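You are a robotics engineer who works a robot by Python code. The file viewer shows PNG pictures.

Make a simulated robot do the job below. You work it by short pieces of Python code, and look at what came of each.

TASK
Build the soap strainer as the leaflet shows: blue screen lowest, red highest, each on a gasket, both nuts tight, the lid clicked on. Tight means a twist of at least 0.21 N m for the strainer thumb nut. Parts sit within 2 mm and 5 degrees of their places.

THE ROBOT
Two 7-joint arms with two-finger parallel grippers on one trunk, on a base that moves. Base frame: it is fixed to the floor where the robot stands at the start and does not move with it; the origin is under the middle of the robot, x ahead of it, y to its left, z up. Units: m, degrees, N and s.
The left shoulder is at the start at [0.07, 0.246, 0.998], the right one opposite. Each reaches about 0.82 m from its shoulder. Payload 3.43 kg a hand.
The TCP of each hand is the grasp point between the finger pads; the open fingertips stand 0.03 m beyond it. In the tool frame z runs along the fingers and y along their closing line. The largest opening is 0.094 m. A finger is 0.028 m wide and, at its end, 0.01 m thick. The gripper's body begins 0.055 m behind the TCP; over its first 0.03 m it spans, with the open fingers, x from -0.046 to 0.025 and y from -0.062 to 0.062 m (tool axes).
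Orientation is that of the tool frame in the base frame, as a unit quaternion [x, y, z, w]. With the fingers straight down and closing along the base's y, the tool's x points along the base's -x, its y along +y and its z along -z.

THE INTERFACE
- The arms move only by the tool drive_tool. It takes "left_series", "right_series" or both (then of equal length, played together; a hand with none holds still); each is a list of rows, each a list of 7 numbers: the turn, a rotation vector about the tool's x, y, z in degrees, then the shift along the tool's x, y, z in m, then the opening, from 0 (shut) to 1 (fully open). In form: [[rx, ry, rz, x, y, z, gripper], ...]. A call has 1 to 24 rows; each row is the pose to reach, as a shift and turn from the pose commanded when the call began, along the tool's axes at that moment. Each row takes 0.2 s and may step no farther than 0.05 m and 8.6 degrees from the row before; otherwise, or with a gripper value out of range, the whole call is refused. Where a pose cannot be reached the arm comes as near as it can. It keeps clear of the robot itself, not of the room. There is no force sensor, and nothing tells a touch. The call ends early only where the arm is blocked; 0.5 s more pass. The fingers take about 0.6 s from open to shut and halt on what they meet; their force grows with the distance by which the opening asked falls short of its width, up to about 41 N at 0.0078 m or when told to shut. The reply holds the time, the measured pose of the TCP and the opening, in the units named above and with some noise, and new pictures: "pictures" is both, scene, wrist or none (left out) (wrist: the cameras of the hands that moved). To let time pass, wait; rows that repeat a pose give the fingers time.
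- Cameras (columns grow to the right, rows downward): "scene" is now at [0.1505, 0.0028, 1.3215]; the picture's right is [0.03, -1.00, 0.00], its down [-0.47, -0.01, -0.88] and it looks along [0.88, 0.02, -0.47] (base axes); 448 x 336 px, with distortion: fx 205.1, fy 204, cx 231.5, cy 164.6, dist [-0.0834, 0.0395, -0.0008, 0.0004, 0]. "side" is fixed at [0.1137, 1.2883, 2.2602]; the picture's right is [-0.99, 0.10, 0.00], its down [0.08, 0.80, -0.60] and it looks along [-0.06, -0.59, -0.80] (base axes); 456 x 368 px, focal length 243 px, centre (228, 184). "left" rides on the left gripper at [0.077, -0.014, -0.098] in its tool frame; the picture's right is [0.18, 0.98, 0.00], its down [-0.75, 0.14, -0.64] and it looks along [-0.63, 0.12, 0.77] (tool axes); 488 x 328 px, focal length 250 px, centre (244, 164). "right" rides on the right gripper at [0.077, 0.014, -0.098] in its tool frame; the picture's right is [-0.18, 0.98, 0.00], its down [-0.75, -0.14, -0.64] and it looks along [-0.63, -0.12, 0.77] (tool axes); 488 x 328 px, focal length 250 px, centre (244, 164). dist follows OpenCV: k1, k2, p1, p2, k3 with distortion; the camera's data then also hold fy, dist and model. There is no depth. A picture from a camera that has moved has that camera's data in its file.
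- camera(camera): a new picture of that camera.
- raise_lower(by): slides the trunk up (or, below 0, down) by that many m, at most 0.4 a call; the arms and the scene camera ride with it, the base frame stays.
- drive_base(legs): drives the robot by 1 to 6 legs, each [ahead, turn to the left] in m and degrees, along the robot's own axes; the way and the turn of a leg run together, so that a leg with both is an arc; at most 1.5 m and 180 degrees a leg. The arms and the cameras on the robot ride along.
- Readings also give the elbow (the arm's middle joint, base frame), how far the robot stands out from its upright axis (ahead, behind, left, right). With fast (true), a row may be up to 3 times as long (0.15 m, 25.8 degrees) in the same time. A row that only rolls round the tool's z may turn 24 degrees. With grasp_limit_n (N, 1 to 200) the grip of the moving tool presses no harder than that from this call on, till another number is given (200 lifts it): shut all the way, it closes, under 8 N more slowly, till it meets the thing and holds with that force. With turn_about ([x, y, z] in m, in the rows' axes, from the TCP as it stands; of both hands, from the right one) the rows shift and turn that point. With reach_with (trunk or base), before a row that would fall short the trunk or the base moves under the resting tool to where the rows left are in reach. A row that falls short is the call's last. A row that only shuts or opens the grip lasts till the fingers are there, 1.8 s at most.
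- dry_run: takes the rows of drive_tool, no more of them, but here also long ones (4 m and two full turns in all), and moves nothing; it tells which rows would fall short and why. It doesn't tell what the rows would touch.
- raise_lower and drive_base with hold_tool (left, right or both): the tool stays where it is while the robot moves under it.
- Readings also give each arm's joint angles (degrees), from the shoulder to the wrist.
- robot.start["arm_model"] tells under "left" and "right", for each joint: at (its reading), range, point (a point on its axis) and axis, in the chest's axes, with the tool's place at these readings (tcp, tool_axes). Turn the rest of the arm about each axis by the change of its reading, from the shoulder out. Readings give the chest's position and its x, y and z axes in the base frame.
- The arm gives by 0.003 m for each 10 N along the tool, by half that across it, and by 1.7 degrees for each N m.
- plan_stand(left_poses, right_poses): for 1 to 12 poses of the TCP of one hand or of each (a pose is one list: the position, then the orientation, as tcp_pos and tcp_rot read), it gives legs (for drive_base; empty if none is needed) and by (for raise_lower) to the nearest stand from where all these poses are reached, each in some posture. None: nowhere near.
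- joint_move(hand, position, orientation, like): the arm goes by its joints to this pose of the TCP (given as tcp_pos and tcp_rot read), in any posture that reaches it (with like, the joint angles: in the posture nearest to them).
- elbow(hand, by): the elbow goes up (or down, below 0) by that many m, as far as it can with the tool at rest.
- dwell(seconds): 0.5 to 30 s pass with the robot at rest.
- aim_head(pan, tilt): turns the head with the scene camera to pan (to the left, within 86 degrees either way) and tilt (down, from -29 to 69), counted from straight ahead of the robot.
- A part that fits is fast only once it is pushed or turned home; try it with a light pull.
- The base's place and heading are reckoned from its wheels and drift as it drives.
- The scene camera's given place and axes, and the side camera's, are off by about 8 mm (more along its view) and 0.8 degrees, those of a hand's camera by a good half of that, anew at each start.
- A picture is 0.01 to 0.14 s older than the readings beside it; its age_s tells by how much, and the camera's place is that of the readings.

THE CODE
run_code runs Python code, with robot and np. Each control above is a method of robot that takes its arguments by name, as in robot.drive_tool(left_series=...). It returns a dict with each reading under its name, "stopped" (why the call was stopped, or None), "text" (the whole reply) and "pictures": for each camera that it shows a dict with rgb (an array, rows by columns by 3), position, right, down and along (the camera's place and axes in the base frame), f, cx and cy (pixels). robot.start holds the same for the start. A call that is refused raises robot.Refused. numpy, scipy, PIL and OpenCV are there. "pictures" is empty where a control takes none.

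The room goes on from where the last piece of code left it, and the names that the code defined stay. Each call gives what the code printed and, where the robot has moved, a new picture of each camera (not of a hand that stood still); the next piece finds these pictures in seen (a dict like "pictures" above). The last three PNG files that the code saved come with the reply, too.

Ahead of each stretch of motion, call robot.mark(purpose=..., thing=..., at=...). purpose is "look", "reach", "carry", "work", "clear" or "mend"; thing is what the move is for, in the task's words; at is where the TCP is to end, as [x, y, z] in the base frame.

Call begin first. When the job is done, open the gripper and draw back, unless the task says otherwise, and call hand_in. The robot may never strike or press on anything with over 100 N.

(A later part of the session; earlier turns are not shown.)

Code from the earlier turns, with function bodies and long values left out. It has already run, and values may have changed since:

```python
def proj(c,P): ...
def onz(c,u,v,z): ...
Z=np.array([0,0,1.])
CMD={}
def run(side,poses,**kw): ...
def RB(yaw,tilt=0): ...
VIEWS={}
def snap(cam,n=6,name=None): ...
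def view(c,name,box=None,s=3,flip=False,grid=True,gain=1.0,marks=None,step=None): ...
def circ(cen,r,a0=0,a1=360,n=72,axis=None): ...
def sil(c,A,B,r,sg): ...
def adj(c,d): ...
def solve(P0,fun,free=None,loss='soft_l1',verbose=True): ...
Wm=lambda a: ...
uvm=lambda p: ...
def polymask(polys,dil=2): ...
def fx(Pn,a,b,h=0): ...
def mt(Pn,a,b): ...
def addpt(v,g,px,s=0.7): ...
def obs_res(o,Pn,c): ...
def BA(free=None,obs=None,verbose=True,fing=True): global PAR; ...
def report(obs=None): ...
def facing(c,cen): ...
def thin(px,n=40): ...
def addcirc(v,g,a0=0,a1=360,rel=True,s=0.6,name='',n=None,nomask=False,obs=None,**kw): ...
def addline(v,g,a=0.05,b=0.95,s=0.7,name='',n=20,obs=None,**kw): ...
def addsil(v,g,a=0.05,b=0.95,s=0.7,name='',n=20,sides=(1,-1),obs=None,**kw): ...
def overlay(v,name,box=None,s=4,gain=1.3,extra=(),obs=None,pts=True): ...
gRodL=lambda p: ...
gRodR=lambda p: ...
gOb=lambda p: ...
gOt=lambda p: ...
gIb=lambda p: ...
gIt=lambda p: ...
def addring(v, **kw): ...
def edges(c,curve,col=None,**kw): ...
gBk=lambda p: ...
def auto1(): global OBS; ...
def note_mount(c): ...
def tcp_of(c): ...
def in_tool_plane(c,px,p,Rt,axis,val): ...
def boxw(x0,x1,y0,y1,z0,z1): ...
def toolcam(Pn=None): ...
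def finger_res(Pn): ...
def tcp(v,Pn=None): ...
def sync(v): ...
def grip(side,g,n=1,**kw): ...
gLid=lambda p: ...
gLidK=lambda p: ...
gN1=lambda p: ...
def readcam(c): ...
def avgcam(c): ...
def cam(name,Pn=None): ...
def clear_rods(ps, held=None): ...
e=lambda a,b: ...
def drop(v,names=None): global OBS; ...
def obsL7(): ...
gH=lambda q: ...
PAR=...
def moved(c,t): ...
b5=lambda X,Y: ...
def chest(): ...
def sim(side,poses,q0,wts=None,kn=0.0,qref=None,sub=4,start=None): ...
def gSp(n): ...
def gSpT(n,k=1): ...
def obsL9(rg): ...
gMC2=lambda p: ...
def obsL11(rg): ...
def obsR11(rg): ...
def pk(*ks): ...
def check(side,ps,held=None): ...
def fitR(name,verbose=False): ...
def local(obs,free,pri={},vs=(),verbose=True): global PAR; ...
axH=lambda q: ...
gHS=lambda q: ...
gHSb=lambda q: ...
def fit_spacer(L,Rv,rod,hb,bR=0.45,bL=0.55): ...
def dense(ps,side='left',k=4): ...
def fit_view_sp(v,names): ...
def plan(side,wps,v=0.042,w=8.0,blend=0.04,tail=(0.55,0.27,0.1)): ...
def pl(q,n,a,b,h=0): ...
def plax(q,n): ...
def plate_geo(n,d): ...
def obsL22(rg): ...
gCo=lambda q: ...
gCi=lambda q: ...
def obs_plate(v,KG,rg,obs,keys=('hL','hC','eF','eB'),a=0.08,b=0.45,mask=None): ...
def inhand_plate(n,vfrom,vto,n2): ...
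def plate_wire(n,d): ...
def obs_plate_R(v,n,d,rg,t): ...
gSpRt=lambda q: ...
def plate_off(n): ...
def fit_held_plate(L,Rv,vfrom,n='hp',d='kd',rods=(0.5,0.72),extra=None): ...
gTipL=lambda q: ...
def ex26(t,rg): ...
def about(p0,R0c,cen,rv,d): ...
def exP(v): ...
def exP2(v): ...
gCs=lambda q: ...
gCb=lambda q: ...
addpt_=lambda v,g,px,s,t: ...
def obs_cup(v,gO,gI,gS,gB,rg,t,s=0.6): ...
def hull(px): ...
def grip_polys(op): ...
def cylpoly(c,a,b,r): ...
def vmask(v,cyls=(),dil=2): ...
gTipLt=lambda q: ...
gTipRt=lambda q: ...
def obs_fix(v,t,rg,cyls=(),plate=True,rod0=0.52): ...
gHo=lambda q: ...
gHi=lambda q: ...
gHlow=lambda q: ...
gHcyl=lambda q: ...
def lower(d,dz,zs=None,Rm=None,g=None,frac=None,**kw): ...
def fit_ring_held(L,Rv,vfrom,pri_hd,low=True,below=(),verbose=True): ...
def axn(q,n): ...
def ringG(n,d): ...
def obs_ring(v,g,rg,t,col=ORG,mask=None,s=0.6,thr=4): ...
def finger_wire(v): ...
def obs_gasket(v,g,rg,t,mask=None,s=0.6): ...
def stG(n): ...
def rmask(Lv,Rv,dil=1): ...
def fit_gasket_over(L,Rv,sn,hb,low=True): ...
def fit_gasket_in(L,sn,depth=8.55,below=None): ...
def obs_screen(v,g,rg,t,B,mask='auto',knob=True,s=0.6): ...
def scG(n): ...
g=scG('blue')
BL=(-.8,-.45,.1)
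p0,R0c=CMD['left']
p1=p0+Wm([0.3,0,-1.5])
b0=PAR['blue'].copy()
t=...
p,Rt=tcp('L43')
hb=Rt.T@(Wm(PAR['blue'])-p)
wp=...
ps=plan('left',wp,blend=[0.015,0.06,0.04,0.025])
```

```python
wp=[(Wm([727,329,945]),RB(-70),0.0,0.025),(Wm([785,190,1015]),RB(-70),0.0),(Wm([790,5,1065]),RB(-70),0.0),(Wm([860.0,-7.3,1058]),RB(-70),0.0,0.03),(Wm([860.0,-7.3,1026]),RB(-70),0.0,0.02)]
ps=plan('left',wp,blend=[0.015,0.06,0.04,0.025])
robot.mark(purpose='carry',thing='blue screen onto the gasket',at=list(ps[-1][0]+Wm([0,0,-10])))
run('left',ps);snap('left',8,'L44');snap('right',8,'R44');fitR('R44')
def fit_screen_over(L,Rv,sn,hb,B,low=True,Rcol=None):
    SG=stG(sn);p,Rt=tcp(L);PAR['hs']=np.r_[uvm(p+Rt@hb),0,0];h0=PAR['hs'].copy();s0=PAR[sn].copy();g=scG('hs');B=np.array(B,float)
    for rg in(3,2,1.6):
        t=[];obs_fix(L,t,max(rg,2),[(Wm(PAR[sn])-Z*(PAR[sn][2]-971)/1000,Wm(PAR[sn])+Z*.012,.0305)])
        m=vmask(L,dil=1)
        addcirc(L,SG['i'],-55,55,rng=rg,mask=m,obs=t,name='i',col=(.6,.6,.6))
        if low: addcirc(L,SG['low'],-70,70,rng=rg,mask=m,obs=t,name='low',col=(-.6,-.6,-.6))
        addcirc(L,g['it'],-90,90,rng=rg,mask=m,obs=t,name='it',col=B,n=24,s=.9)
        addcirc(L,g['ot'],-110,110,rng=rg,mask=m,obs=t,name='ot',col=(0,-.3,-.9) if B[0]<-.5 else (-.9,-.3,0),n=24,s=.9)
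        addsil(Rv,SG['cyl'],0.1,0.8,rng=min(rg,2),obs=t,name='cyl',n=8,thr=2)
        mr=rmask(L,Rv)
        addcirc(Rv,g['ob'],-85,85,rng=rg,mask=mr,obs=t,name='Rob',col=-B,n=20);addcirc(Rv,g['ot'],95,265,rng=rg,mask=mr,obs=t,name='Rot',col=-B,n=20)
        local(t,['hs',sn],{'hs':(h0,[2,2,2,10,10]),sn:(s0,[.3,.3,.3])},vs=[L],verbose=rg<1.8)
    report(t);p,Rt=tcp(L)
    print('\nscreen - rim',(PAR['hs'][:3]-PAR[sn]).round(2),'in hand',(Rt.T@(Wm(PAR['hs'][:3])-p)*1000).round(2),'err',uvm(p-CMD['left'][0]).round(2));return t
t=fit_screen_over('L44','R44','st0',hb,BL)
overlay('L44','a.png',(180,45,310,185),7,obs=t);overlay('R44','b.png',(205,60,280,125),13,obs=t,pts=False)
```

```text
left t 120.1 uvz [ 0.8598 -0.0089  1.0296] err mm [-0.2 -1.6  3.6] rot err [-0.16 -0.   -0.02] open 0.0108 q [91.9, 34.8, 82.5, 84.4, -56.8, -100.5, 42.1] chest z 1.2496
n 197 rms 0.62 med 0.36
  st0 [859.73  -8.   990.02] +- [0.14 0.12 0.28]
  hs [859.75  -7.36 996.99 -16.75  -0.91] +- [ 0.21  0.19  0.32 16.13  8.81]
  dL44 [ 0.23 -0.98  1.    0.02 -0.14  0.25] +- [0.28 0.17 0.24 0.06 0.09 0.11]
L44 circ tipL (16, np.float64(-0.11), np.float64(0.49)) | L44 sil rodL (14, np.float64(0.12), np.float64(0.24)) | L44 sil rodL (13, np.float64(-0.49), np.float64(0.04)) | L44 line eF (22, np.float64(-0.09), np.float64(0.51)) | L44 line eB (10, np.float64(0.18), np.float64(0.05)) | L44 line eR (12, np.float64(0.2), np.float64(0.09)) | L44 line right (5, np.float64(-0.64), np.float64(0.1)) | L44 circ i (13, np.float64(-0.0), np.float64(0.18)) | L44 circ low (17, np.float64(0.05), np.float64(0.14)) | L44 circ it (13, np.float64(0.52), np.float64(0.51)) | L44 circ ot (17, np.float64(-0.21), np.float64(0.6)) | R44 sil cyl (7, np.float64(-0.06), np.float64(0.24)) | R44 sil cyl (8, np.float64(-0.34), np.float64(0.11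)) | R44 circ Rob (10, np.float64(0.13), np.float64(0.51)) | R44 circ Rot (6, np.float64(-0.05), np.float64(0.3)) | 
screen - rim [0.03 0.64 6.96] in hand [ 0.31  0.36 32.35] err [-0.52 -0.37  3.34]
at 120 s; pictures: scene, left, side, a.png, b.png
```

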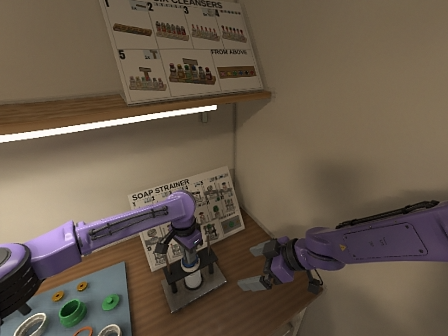

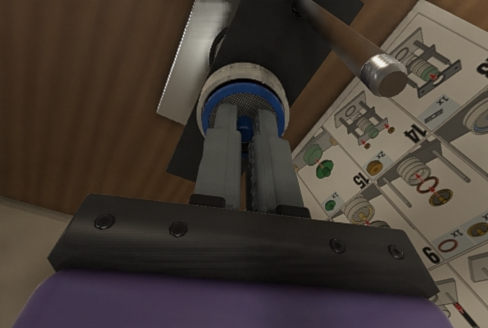

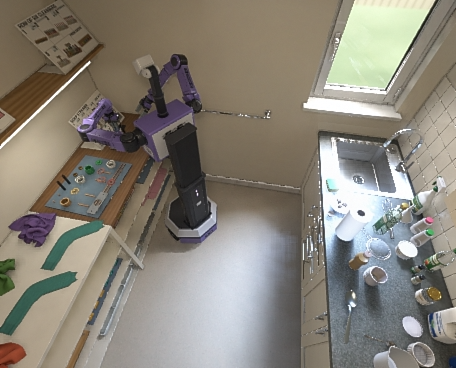

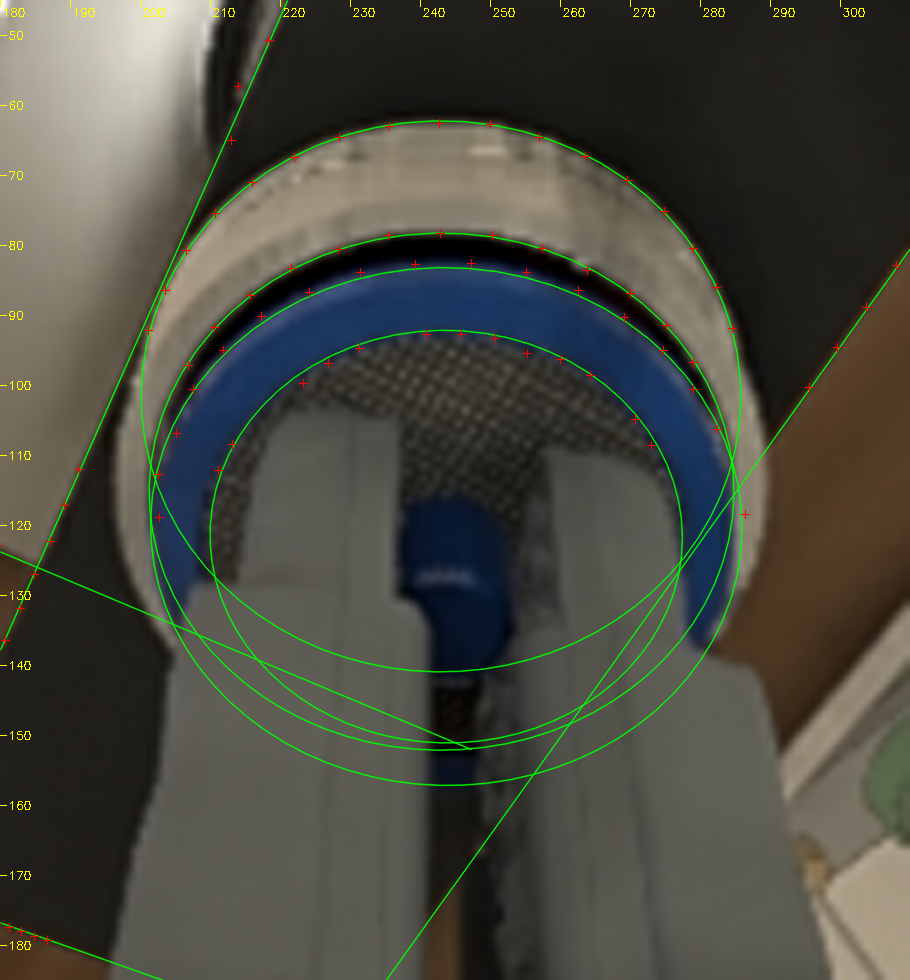

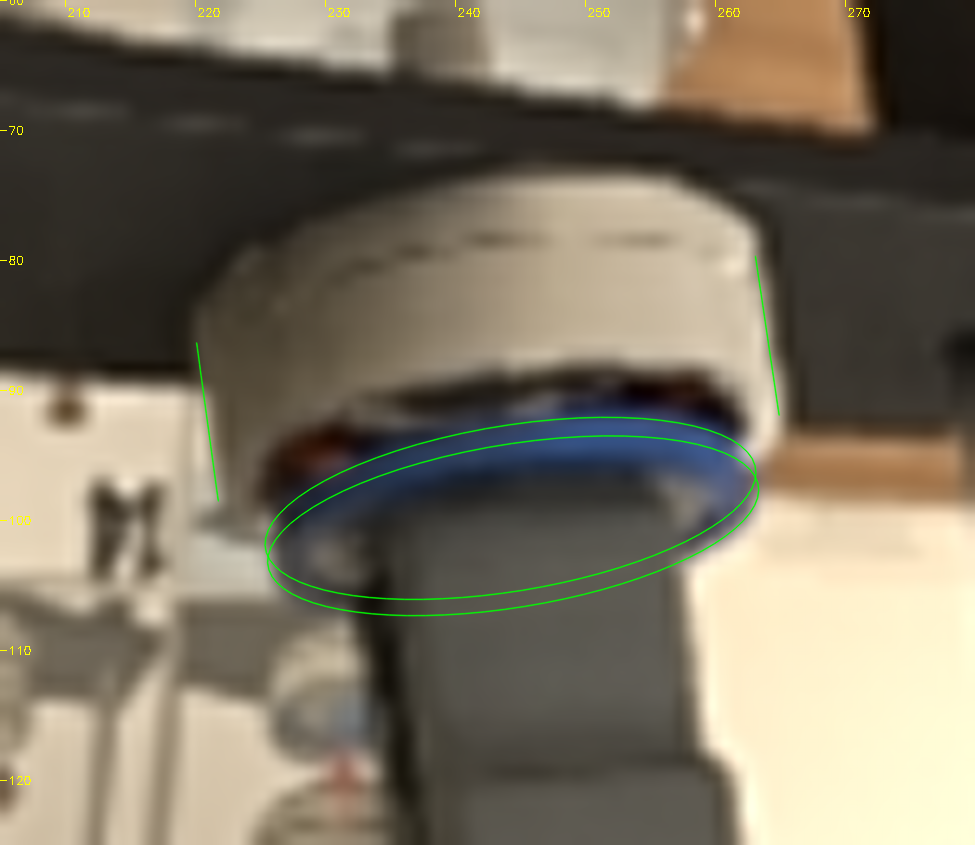

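```python
lower([0.1,-0.6],11.5,[2,5,8,10.3])
snap('left',8,'L45');snap('right',8,'R45');fitR('R45')
def fit_screen_in(L,sn,hb,B,low=True):
    SG=stG(sn);p,Rt=tcp(L);PAR['hs']=np.r_[uvm(p+Rt@hb),0,0];h0=PAR['hs'].copy();s0=PAR[sn].copy();g=scG('hs');B=np.array(B,float)
    for rg in(3,2):
        t=[];obs_fix(L,t,max(rg,2),[(Wm(PAR[sn])-Z*(PAR[sn][2]-971)/1000,Wm(PAR[sn]),.0305)]);m=vmask(L,dil=1)
        addcirc(L,SG['i'],-70,70,rng=rg,mask=m,obs=t,name='i',col=(.6,.6,.6))
        if low: addcirc(L,SG['low'],-70,70,rng=rg,mask=m,obs=t,name='low',col=(-.6,-.6,-.6))
        addcirc(L,g['it'],-90,90,rng=rg,mask=m,obs=t,name='it',col=B,n=24,s=.9)
        local(t,['hs',sn],{'hs':(h0,[1,1,1,10,10]),sn:(s0,[.3,.3,.3])},vs=[L],verbose=rg<2.5)
    report(t);p,Rt=tcp(L)
    print('\nscreen - rim',(PAR['hs'][:3]-PAR[sn]).round(2),'in hand',(Rt.T@(Wm(PAR['hs'][:3])-p)*1000).round(2),'tcp-rim',(uvm(p)-PAR[sn]).round(2),'err',uvm(p-CMD['left'][0]).round(2));return t
hb=np.array([0.3,0.36,32.35])/1000
t=fit_screen_in('L45','st0',hb,BL)
overlay('L45','a.png',(180,55,310,185),7,obs=t);overlay('R45','b.png',(205,60,280,125),13,obs=[],extra=finger_wire('L45'))
```

```text
left t 121.6 uvz [ 0.8593 -0.0105  1.0175] err mm [-0.8 -2.6  3. ] rot err [-0.32 -0.01 -0.02] open 0.0108 q [91.0, 34.4, 81.9, 83.7, -58.1, -98.9, 41.3] chest z 1.2495
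n 155 rms 0.57 med 0.31
  st0 [859.88  -8.09 990.06] +- [0.13 0.13 0.28]
  hs [860.15  -8.8  985.9    0.75   0.07] +- [0.31 0.4  0.92 9.99 9.95]
  dL45 [ 1.34  0.07  0.15 -0.01 -0.21  0.24] +- [0.31 0.13 0.21 0.05 0.11 0.1 ]
L45 circ tipL (12, np.float64(0.1), np.float64(0.37)) | L45 sil rodL (15, np.float64(0.07), np.float64(0.26)) | L45 sil rodL (14, np.float64(-0.37), np.float64(0.24)) | L45 line eF (23, np.float64(-0.04), np.float64(0.55)) | L45 line eB (10, np.float64(0.18), np.float64(0.1)) | L45 line eR (12, np.float64(0.22), np.float64(0.06)) | L45 line right (5, np.float64(-0.61), np.float64(0.04)) | L45 circ i (17, np.float64(-0.1), np.float64(0.22)) | L45 circ low (17, np.float64(0.11), np.float64(0.14)) | L45 circ it (16, np.float64(0.03), np.float64(0.45)) | 
screen - rim [ 0.27 -0.71 -4.16] in hand [ 0.08  0.05 32.13] tcp-rim [ 0.24 -0.69 27.96] err [ 0.02 -0.89  3.52]
at 122 s; pictures: scene, left, side, a.png, b.png
```

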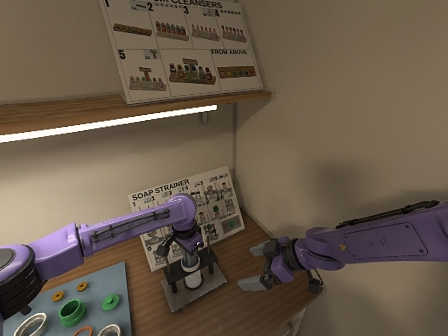

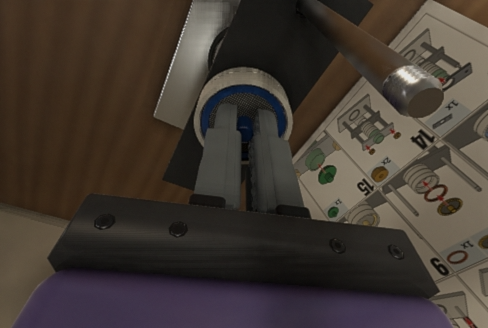

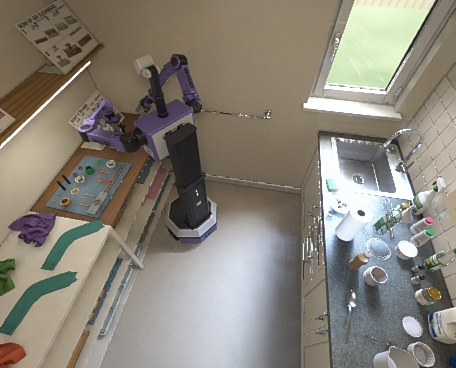

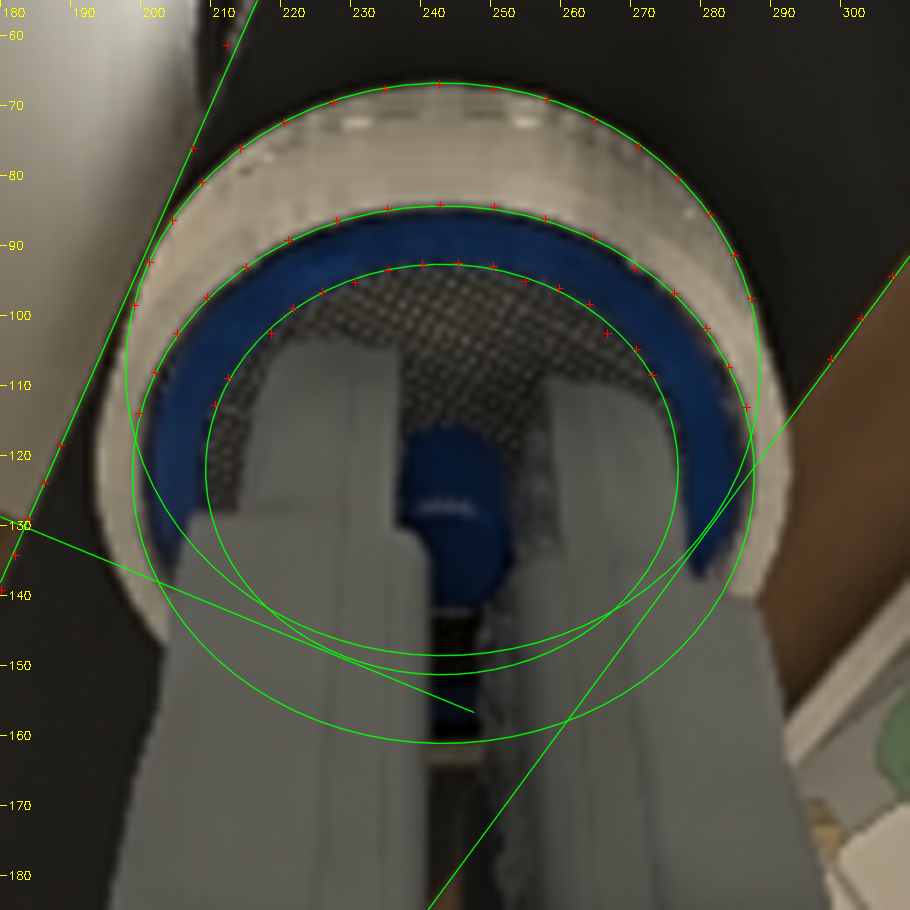

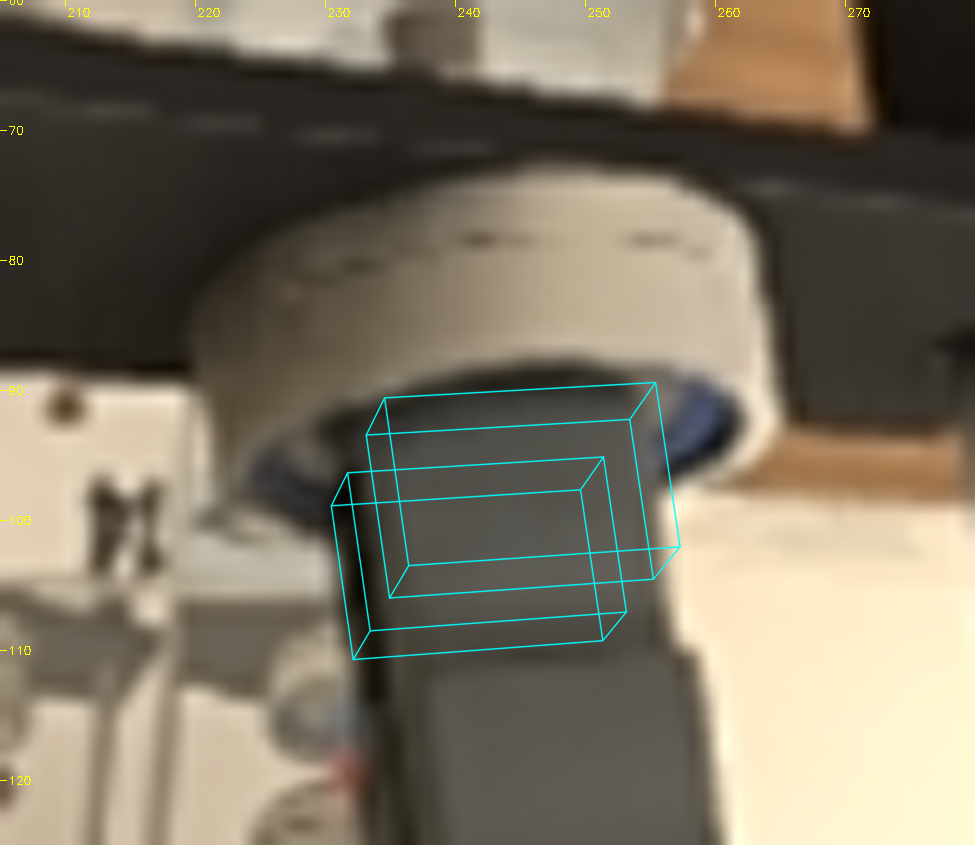

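```python
p0,R0c=CMD['left'];p1=p0+Wm([0,0.5,-1.2])
run('left',[(p1,R0c,0.0),(p1,R0c,0.2)])
snap('left',8,'L46');snap('right',8,'R46');fitR('R46')
t=fit_screen_in('L46','st0',hb,BL)
overlay('L46','a.png',(180,55,310,185),7,obs=t)
for v in VIEWS:
    if v[0]=='L':
        c=cam(v);P=Wm([805,255,895]);px=proj(c,P)[0];d=np.linalg.norm(P-c['position'])
        if (P-c['position'])@c['along']>0 and 0<px[0]<488 and 0<px[1]<210: print(v,px.round(0),round(d,3),uvm(c['position']).round(0))
view(VIEWS['L36'],'b.png',(290,90,440,230),7,gain=1.3);view(VIEWS['R46'],'c.png',(345,10,410,65),16,gain=1.2)
```

```text
left t 122.1 uvz [ 0.8592 -0.0082  1.0171] err mm [-0.9 -0.8  3.8] rot err [-0.32 -0.01 -0.02] open 0.0186 q [90.9, 34.6, 81.8, 84.0, -58.3, -98.7, 41.3] chest z 1.2495
n 154 rms 0.61 med 0.28
  st0 [859.9   -8.13 990.08] +- [0.13 0.13 0.28]
  hs [859.48  -8.01 986.09   0.26  -0.92] +- [ 0.42  0.46  1.07  9.98 10.04]
  dL46 [ 0.74  0.21  1.22  0.03 -0.17  0.21] +- [0.28 0.12 0.22 0.06 0.09 0.1 ]
L46 circ tipL (15, np.float64(-0.05), np.float64(0.2)) | L46 sil rodL (14, np.float64(0.42), np.float64(0.75)) | L46 sil rodL (15, np.float64(-0.45), np.float64(0.21)) | L46 line eF (24, np.float64(-0.04), np.float64(0.56)) | L46 line eB (16, np.float64(0.08), np.float64(0.09)) | L46 line eR (6, np.float64(0.49), np.float64(0.06)) | L46 line right (5, np.float64(-0.4), np.float64(0.09)) | L46 circ i (16, np.float64(-0.16), np.float64(0.2)) | L46 circ low (17, np.float64(0.11), np.float64(0.14)) | L46 circ it (12, np.float64(0.03), np.float64(0.33)) | 
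screen - rim [-0.41  0.12 -3.99] in hand [-0.06 -0.3  31.1 ] tcp-rim [-0.21  0.4  27.11] err [-0.41 -0.32  3.89]
L1 [365.   4.] 0.388 [ 707.  133. 1250.]
L2 [366.   5.] 0.387 [ 706.  133. 1248.]
L35 [336. 154.] 0.207 [ 685.  325. 1048.]
L36 [355. 186.] 0.184 [ 682.  323. 1013.]
L37 [354. 189.] 0.183 [ 682.  325. 1011.]
at 122 s; pictures: scene, left, side, a.png, b.png, c.png
```

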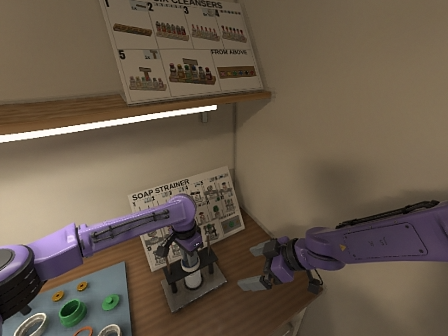

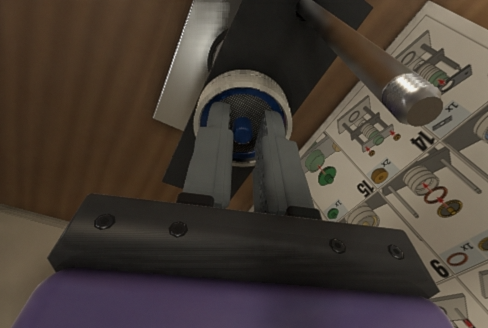

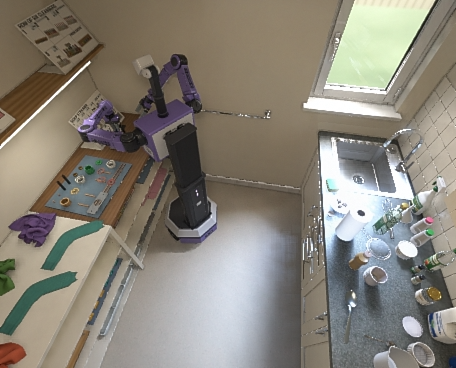

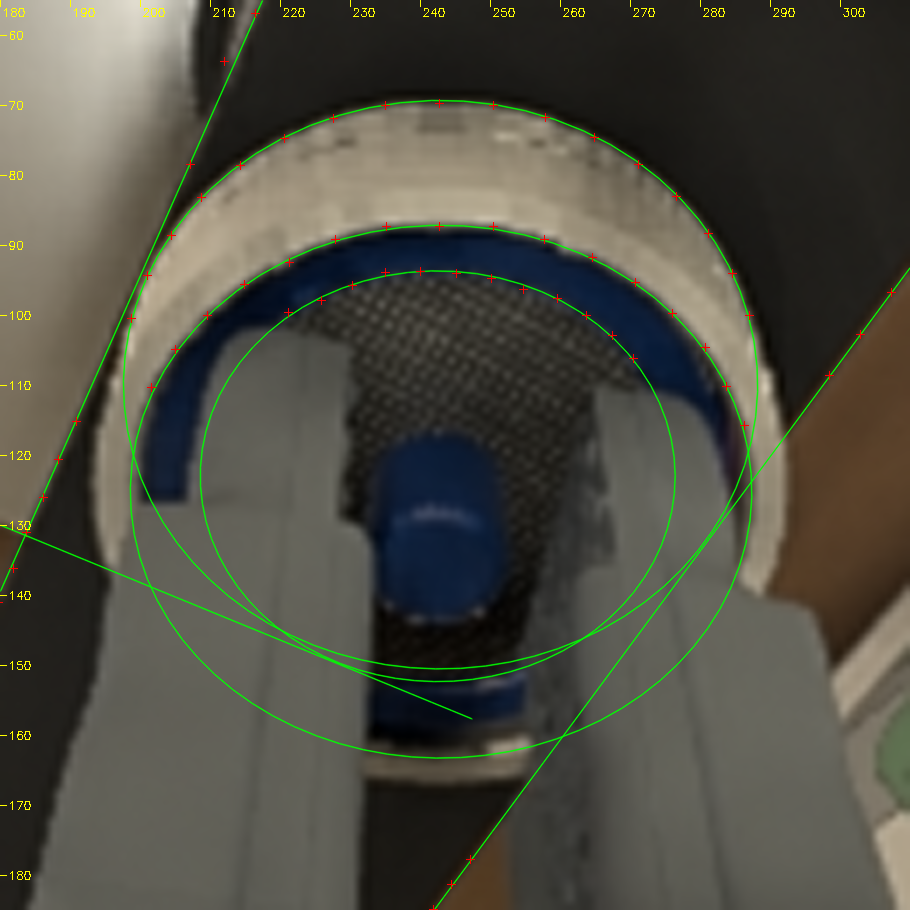

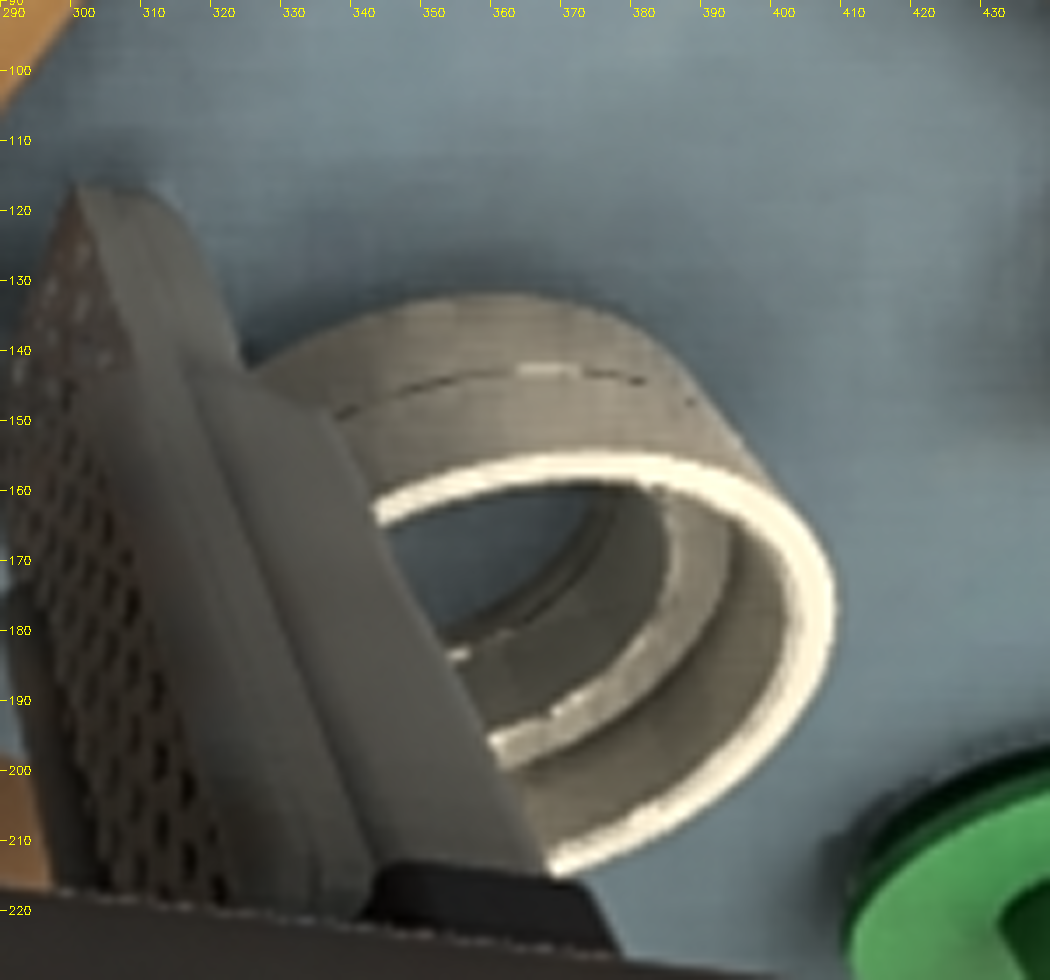

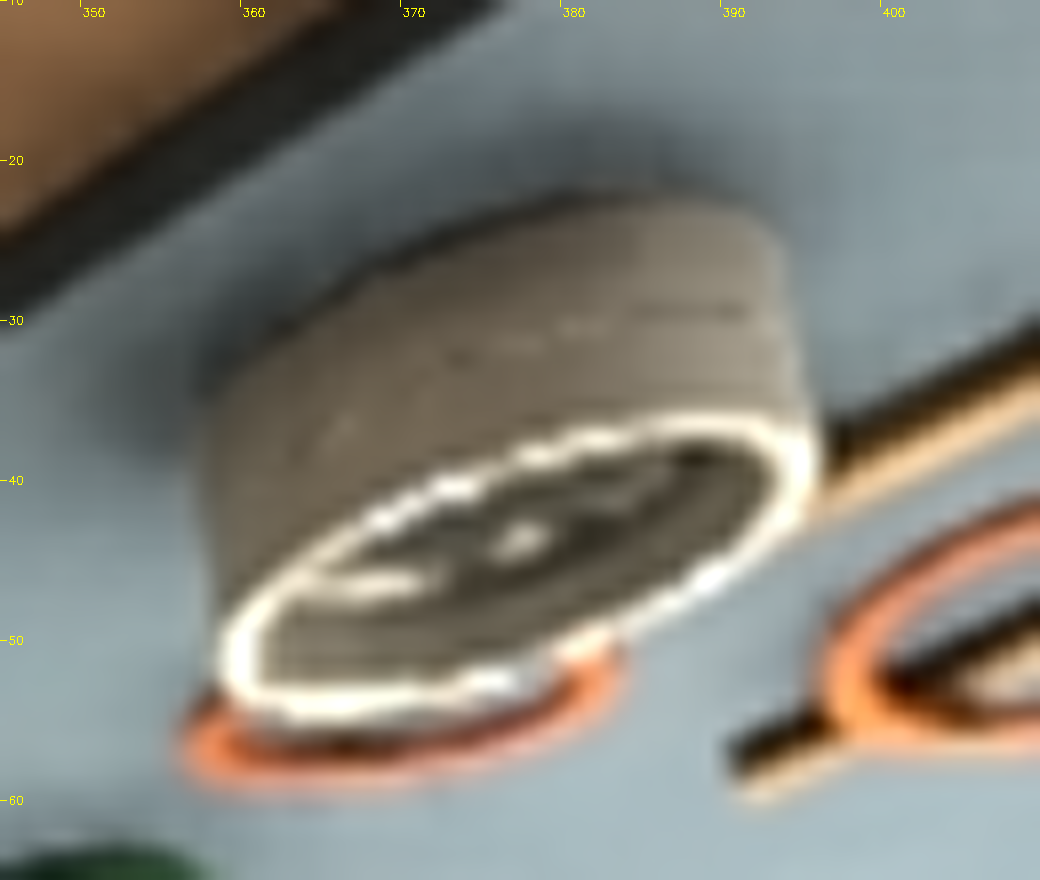

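```python
PAR['r1']=np.array([805,255,900.]);PAR['rd']=np.array([29.45,26.45,25.,11.55,20.5])
def rgG(n,d='rd'):
    c0=lambda q:Wm(q[n][:3]);ax=lambda q:axn(q,n)
    return dict(o=lambda q:(c0(q),q[d][0]/1000,ax(q)),i=lambda q:(c0(q),q[d][1]/1000,ax(q)),low=lambda q:(c0(q)-ax(q)*q[d][2]/1000,q[d][0]/1000,ax(q)),b=lambda q:(c0(q)-ax(q)*q[d][3]/1000,q[d][4]/1000,ax(q)),s=lambda q:(c0(q)-ax(q)*q[d][3]/1000,q[d][1]/1000,ax(q)),cyl=lambda q:(c0(q)-ax(q)*(q[d][2]-1)/1000,c0(q),q[d][0]/1000))
g=rgG('r1');Wt=np.array([.6,.6,.6])
print(uvm(onz(cam('R46'),377.3,45.3,.900)),uvm(onz(cam('L36'),409,178,.900)))
for rg in(4,2.5,1.5):
    t=[]
    for v in('L35','L36'):
        m=vmask(v)
        addcirc(v,g['o'],-180,180,rng=rg,mask=m,obs=t,name='o',col=-Wt,n=40,thr=10);addcirc(v,g['i'],-180,180,rng=rg,mask=m,obs=t,name='i',col=Wt,n=40,thr=10)
        addcirc(v,g['low'],-70,70,rng=rg,mask=m,obs=t,name='low',col=(-.8,-.5,0),n=16)
    v='R46'
    addcirc(v,g['o'],-180,180,rng=min(rg,2),mask=None,obs=t,name='o',col=-Wt,n=30,thr=10,s=1);addcirc(v,g['i'],-180,180,rng=min(rg,2),mask=None,obs=t,name='i',col=Wt,n=30,thr=10,s=1)
    local(t,['r1','rd'],{'r1':([805,255,900],[8,8,5]),'rd':([29.45,26.45,25,11.55,20.5],[.1,.1,4,.1,.1])},vs=['L35','L36'],verbose=rg<2)
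report(t);overlay('L35','a.png',(280,80,410,210),7,obs=t,extra=[circ(*g[k](PAR)[:2]) for k in 'bs']);overlay('R46','b.png',(345,10,410,65),16,obs=t,pts=False,extra=[circ(*g['low'](PAR)[:2])])
```

```text
[804.7106 255.6531 900.    ] [824.4263 278.8513 900.    ]
n 162 rms 0.66 med 0.4
  dL35 [ 0.31 -0.1  -0.23  0.01  0.04  0.  ] +- [0.5  0.43 0.56 0.08 0.09 0.09]
  dL36 [ 0.03  0.82 -0.09 -0.04  0.01  0.02] +- [0.45 0.52 0.5  0.1  0.08 0.09]
  r1 [805.35 255.51 900.48] +- [0.43 0.49 0.37]
  rd [29.51 26.09 22.9  11.55 20.5 ] +- [0.11 0.15 0.32 0.1  0.1 ]
L35 circ o (18, np.float64(-0.01), np.float64(0.26)) | L35 circ i (17, np.float64(0.08), np.float64(0.44)) | L35 circ low (9, np.float64(0.03), np.float64(0.14)) | L36 circ o (17, np.float64(-0.14), np.float64(0.41)) | L36 circ i (17, np.float64(0.19), np.float64(0.61)) | L36 circ low (7, np.float64(0.03), np.float64(0.11)) | R46 circ o (28, np.float64(-0.39), np.float64(0.32)) | R46 circ i (29, np.float64(0.4), np.float64(0.17)) |
at 122 s; pictures: a.png, b.png
```

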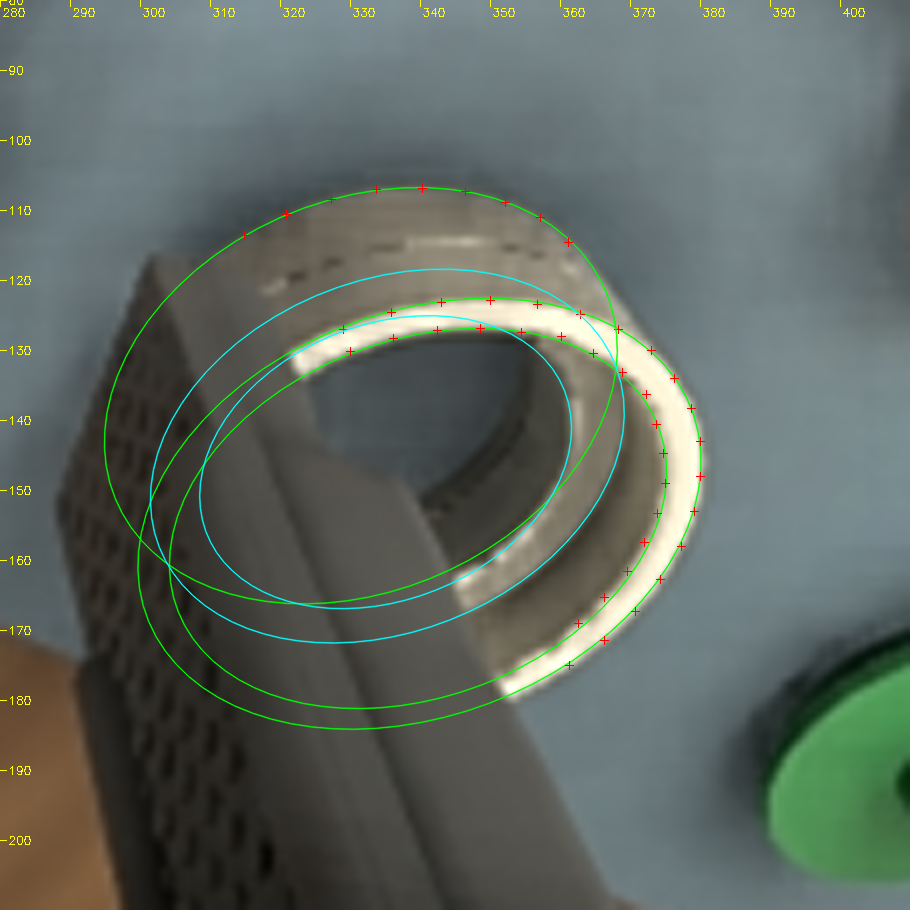

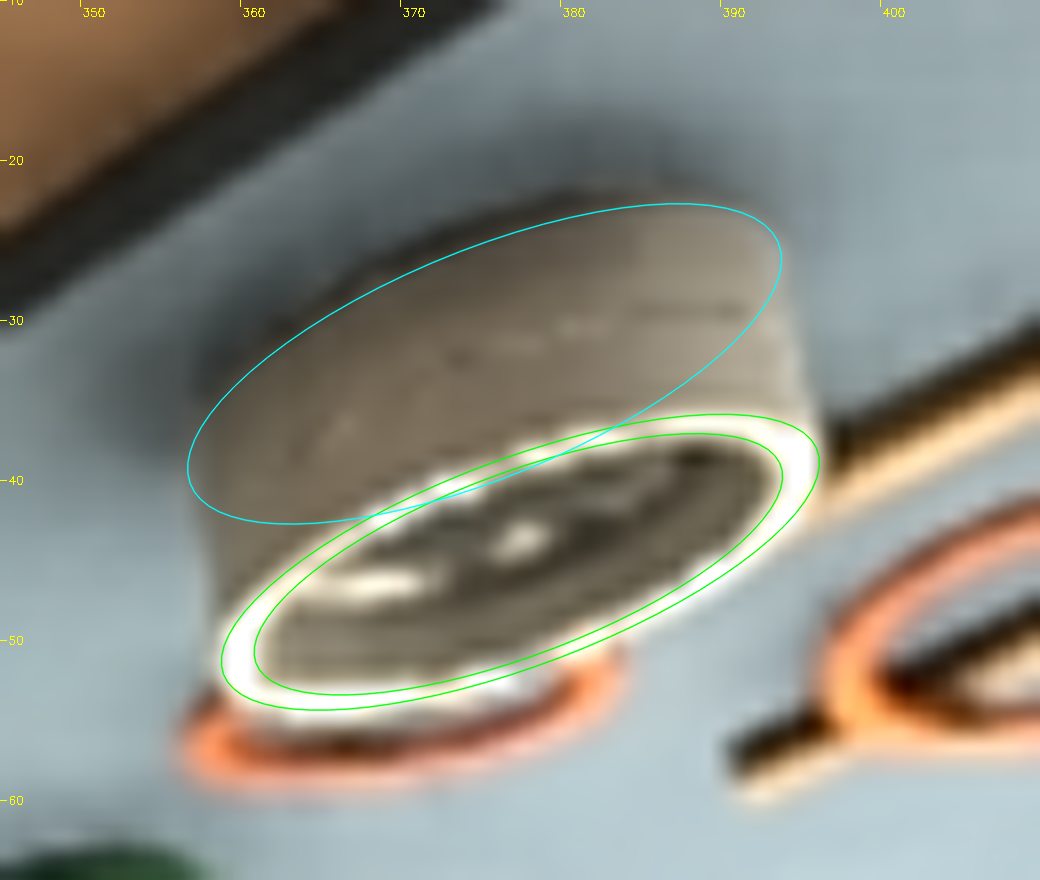

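```python
p0,R0c=CMD['left'];u0=uvm(p0)
wp=[(Wm([u0[0],u0[1],1028]),RB(-70),0.2,0.02),(Wm([u0[0],u0[1],1058]),RB(-70),0.25,0.035),(Wm([795,5,1065]),RB(-70),0.45),(Wm([795,130,1030]),RB(-70),0.65),(Wm([805.5,256,965]),RB(-70),0.8),(Wm([805.5,256.5,935]),RB(-70),0.8,0.025)]
ps=plan('left',wp,blend=[0.005,0.025,0.04,0.06,0.02]);print(len(ps));check('left',ps);cl=clear_rods(dense(ps));print(cl)
if cl[0]>11:
    robot.mark(purpose='reach',thing='first white ring',at=list(Wm([805.5,256,915])))
    run('left',ps);snap('left',8,'L47');snap('right',8,'R47');fitR('R47')
    def fit_ring_mat(L,n,pri=[3,3,1]):
        g=rgG(n);r0=PAR[n].copy()
        for rg in(4,2):
            t=[];m=vmask(L)
            addcirc(L,g['o'],-180,180,rng=rg,mask=m,obs=t,name='o',col=-Wt,n=40,thr=5);addcirc(L,g['i'],-180,180,rng=rg,mask=m,obs=t,name='i',col=Wt,n=40,thr=5)
            addcirc(L,g['low'],-70,70,rng=rg,mask=m,obs=t,name='low',col=(-.8,-.5,0),n=16)
            local(t,[n],{n:(r0,pri)},verbose=rg<3)
        report(t);p,Rt=tcp(L);print('\ntcp',uvm(p).round(2),'-cmd',uvm(p-CMD['left'][0]).round(2),'ring-tcp',(PAR[n]-uvm(p)).round(2),'tool',(Rt.T@(Wm(PAR[n])-p)*1000).round(2));return t
    t=fit_ring_mat('L47','r1');overlay('L47','a.png',(170,40,320,180),6,obs=t)
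    overlay('R47','b.png',(205,60,280,125),13,obs=[],extra=[circ(Wm(PAR['st0']),.02945),circ(Wm(PAR['st0']-[0,0,5]),.0255),circ(Wm(PAR['st0']+[0,0,5.7]),.0059)])
```

```text
13
elbow low [ 680.  547. 1236.] elbow end [ 680.  547. 1236.] q end [ 85.  86.  72. 123. -78. -85.  27.] rods (np.float64(14.7), 0, 'R', 1)
13 rows; every row is in reach
(np.float64(14.7), 3, 'R', 1)
left t 125.1 uvz [0.8042 0.255  0.9373] err mm [-1.3 -1.5  2.3] rot err [-0.32 -0.01 -0.02] open 0.0747 q [88.6, 85.9, 69.7, 124.4, -78.1, -85.4, 27.1] chest z 1.2479
n 97 rms 0.72 med 0.5
  r1 [806.11 255.71 899.95] +- [0.09 0.12 0.26]
L47 circ o (40, np.float64(-0.15), np.float64(0.28)) | L47 circ i (39, np.float64(0.11), np.float64(0.58)) | L47 circ low (15, np.float64(0.08), np.float64(0.09)) | 
tcp [804.3  255.83 938.35] -cmd [-1.2  -0.67  3.35] ring-tcp [  1.82  -0.12 -38.4 ] tool [-0.51  1.7  38.4 ]
at 125 s; pictures: scene, left, side, a.png, b.png
```

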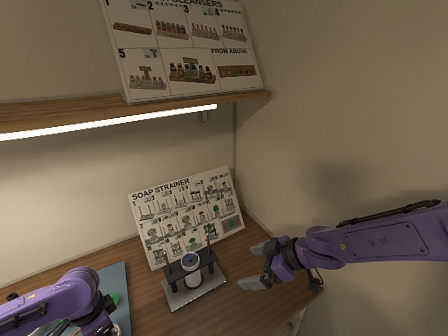

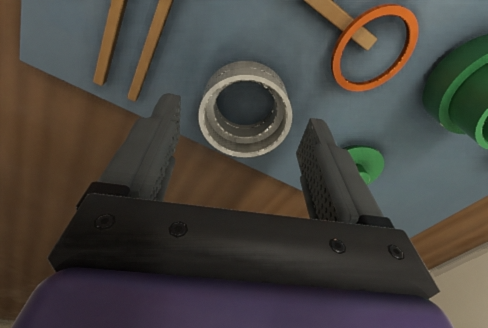

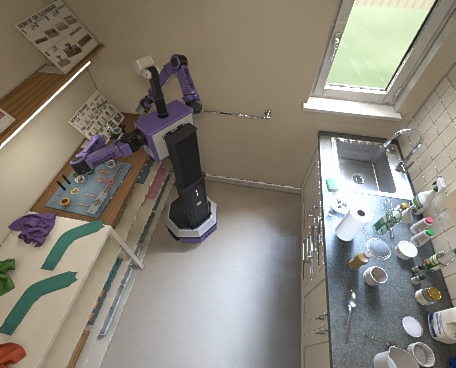

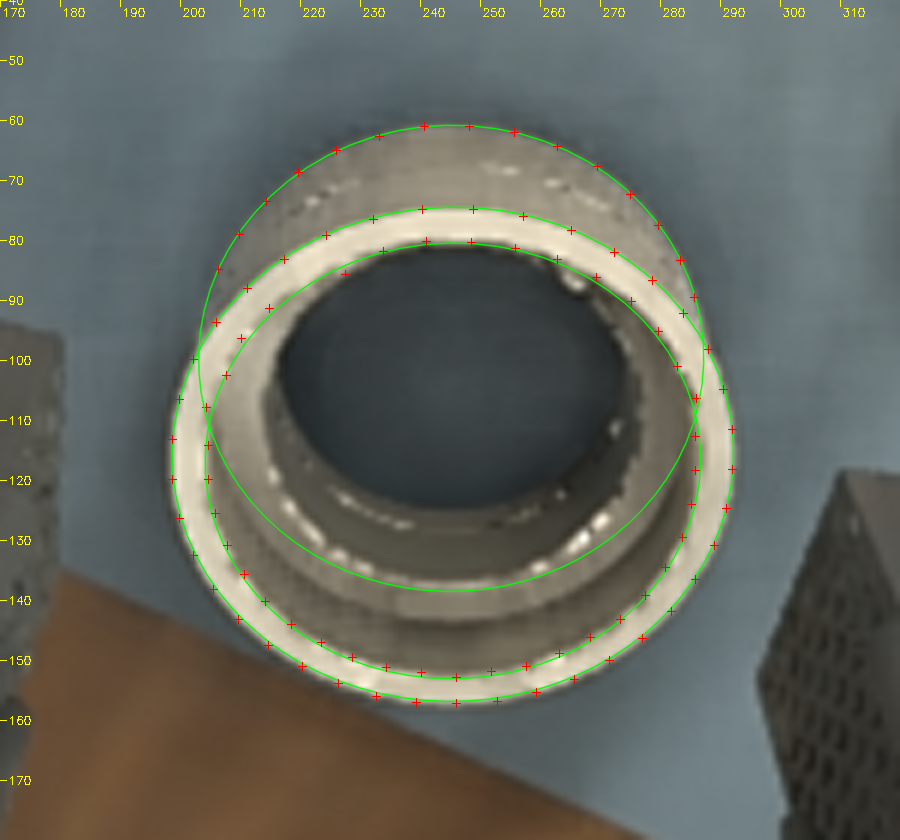

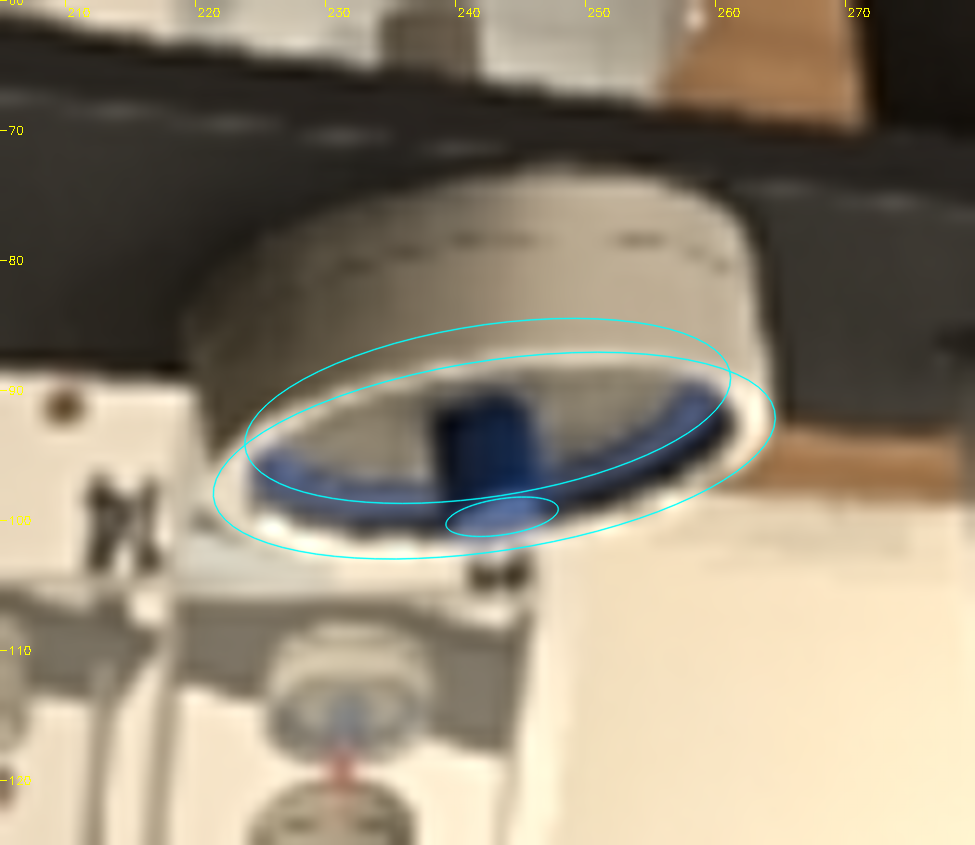

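```python
p0,R0c=CMD['left'];p1=p0+Wm([1.6,-0.1,-23])
run('left',[(p0+Wm([1.6,-0.1,-11]),R0c,0.77),(p0+Wm([1.6,-0.1,-20]),R0c,0.73),(p1,R0c,0.70),(p1,R0c,0.0)],grasp_limit_n=20)
snap('left',8,'L48');t=fit_ring_mat('L48','r1',[2,2,.5]);overlay('L48','a.png',(170,60,320,200),6,obs=t)
p,Rt=tcp('L48');hb=Rt.T@(Wm(PAR['r1'])-p)
wp=[(CMD['left'][0]+Z*0.03,RB(-70),0.0,0.025),(Wm([792,150,1030]),RB(-70),0.0),(Wm([785,0,1072]),RB(-70),0.0),(Wm([860.0,-7.5,1068]),RB(-70),0.0,0.03),(Wm([860.0,-7.5,1036]),RB(-70),0.0,0.02)]
ps=plan('left',wp,blend=[0.015,0.06,0.04,0.025]);print(len(ps));check('left',ps,29.5);print(clear_rods(dense(ps),29.5))
```

```text
left t 126.9 uvz [0.8064 0.2559 0.914 ] err mm [-0.7 -0.5  2. ] rot err [-0.24  0.08 -0.11] open 0.0581 q [86.8, 84.0, 67.7, 122.0, -81.3, -81.2, 25.7] chest z 1.2479
n 73 rms 0.94 med 0.63
  r1 [807.12 256.97 899.28] +- [0.12 0.14 0.26]
L48 circ o (25, np.float64(0.0), np.float64(0.32)) | L48 circ i (31, np.float64(-0.02), np.float64(0.79)) | L48 circ low (14, np.float64(0.12), np.float64(0.14)) | 
tcp [806.81 257.   914.55] -cmd [-0.29  0.6   2.55] ring-tcp [  0.31  -0.03 -15.28] tool [-0.09  0.29 15.28]
15
elbow low [ 683.  544. 1235.] elbow end [ 777.  316. 1265.] q end [  95.   35.   80.   84.  -54. -100.   41.] rods (np.float64(18.2), 14, 'R', 1)
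15 rows; every row is in reach
(np.float64(18.1), 29, 'L', 5)
at 127 s; pictures: scene, left, side, a.png
```

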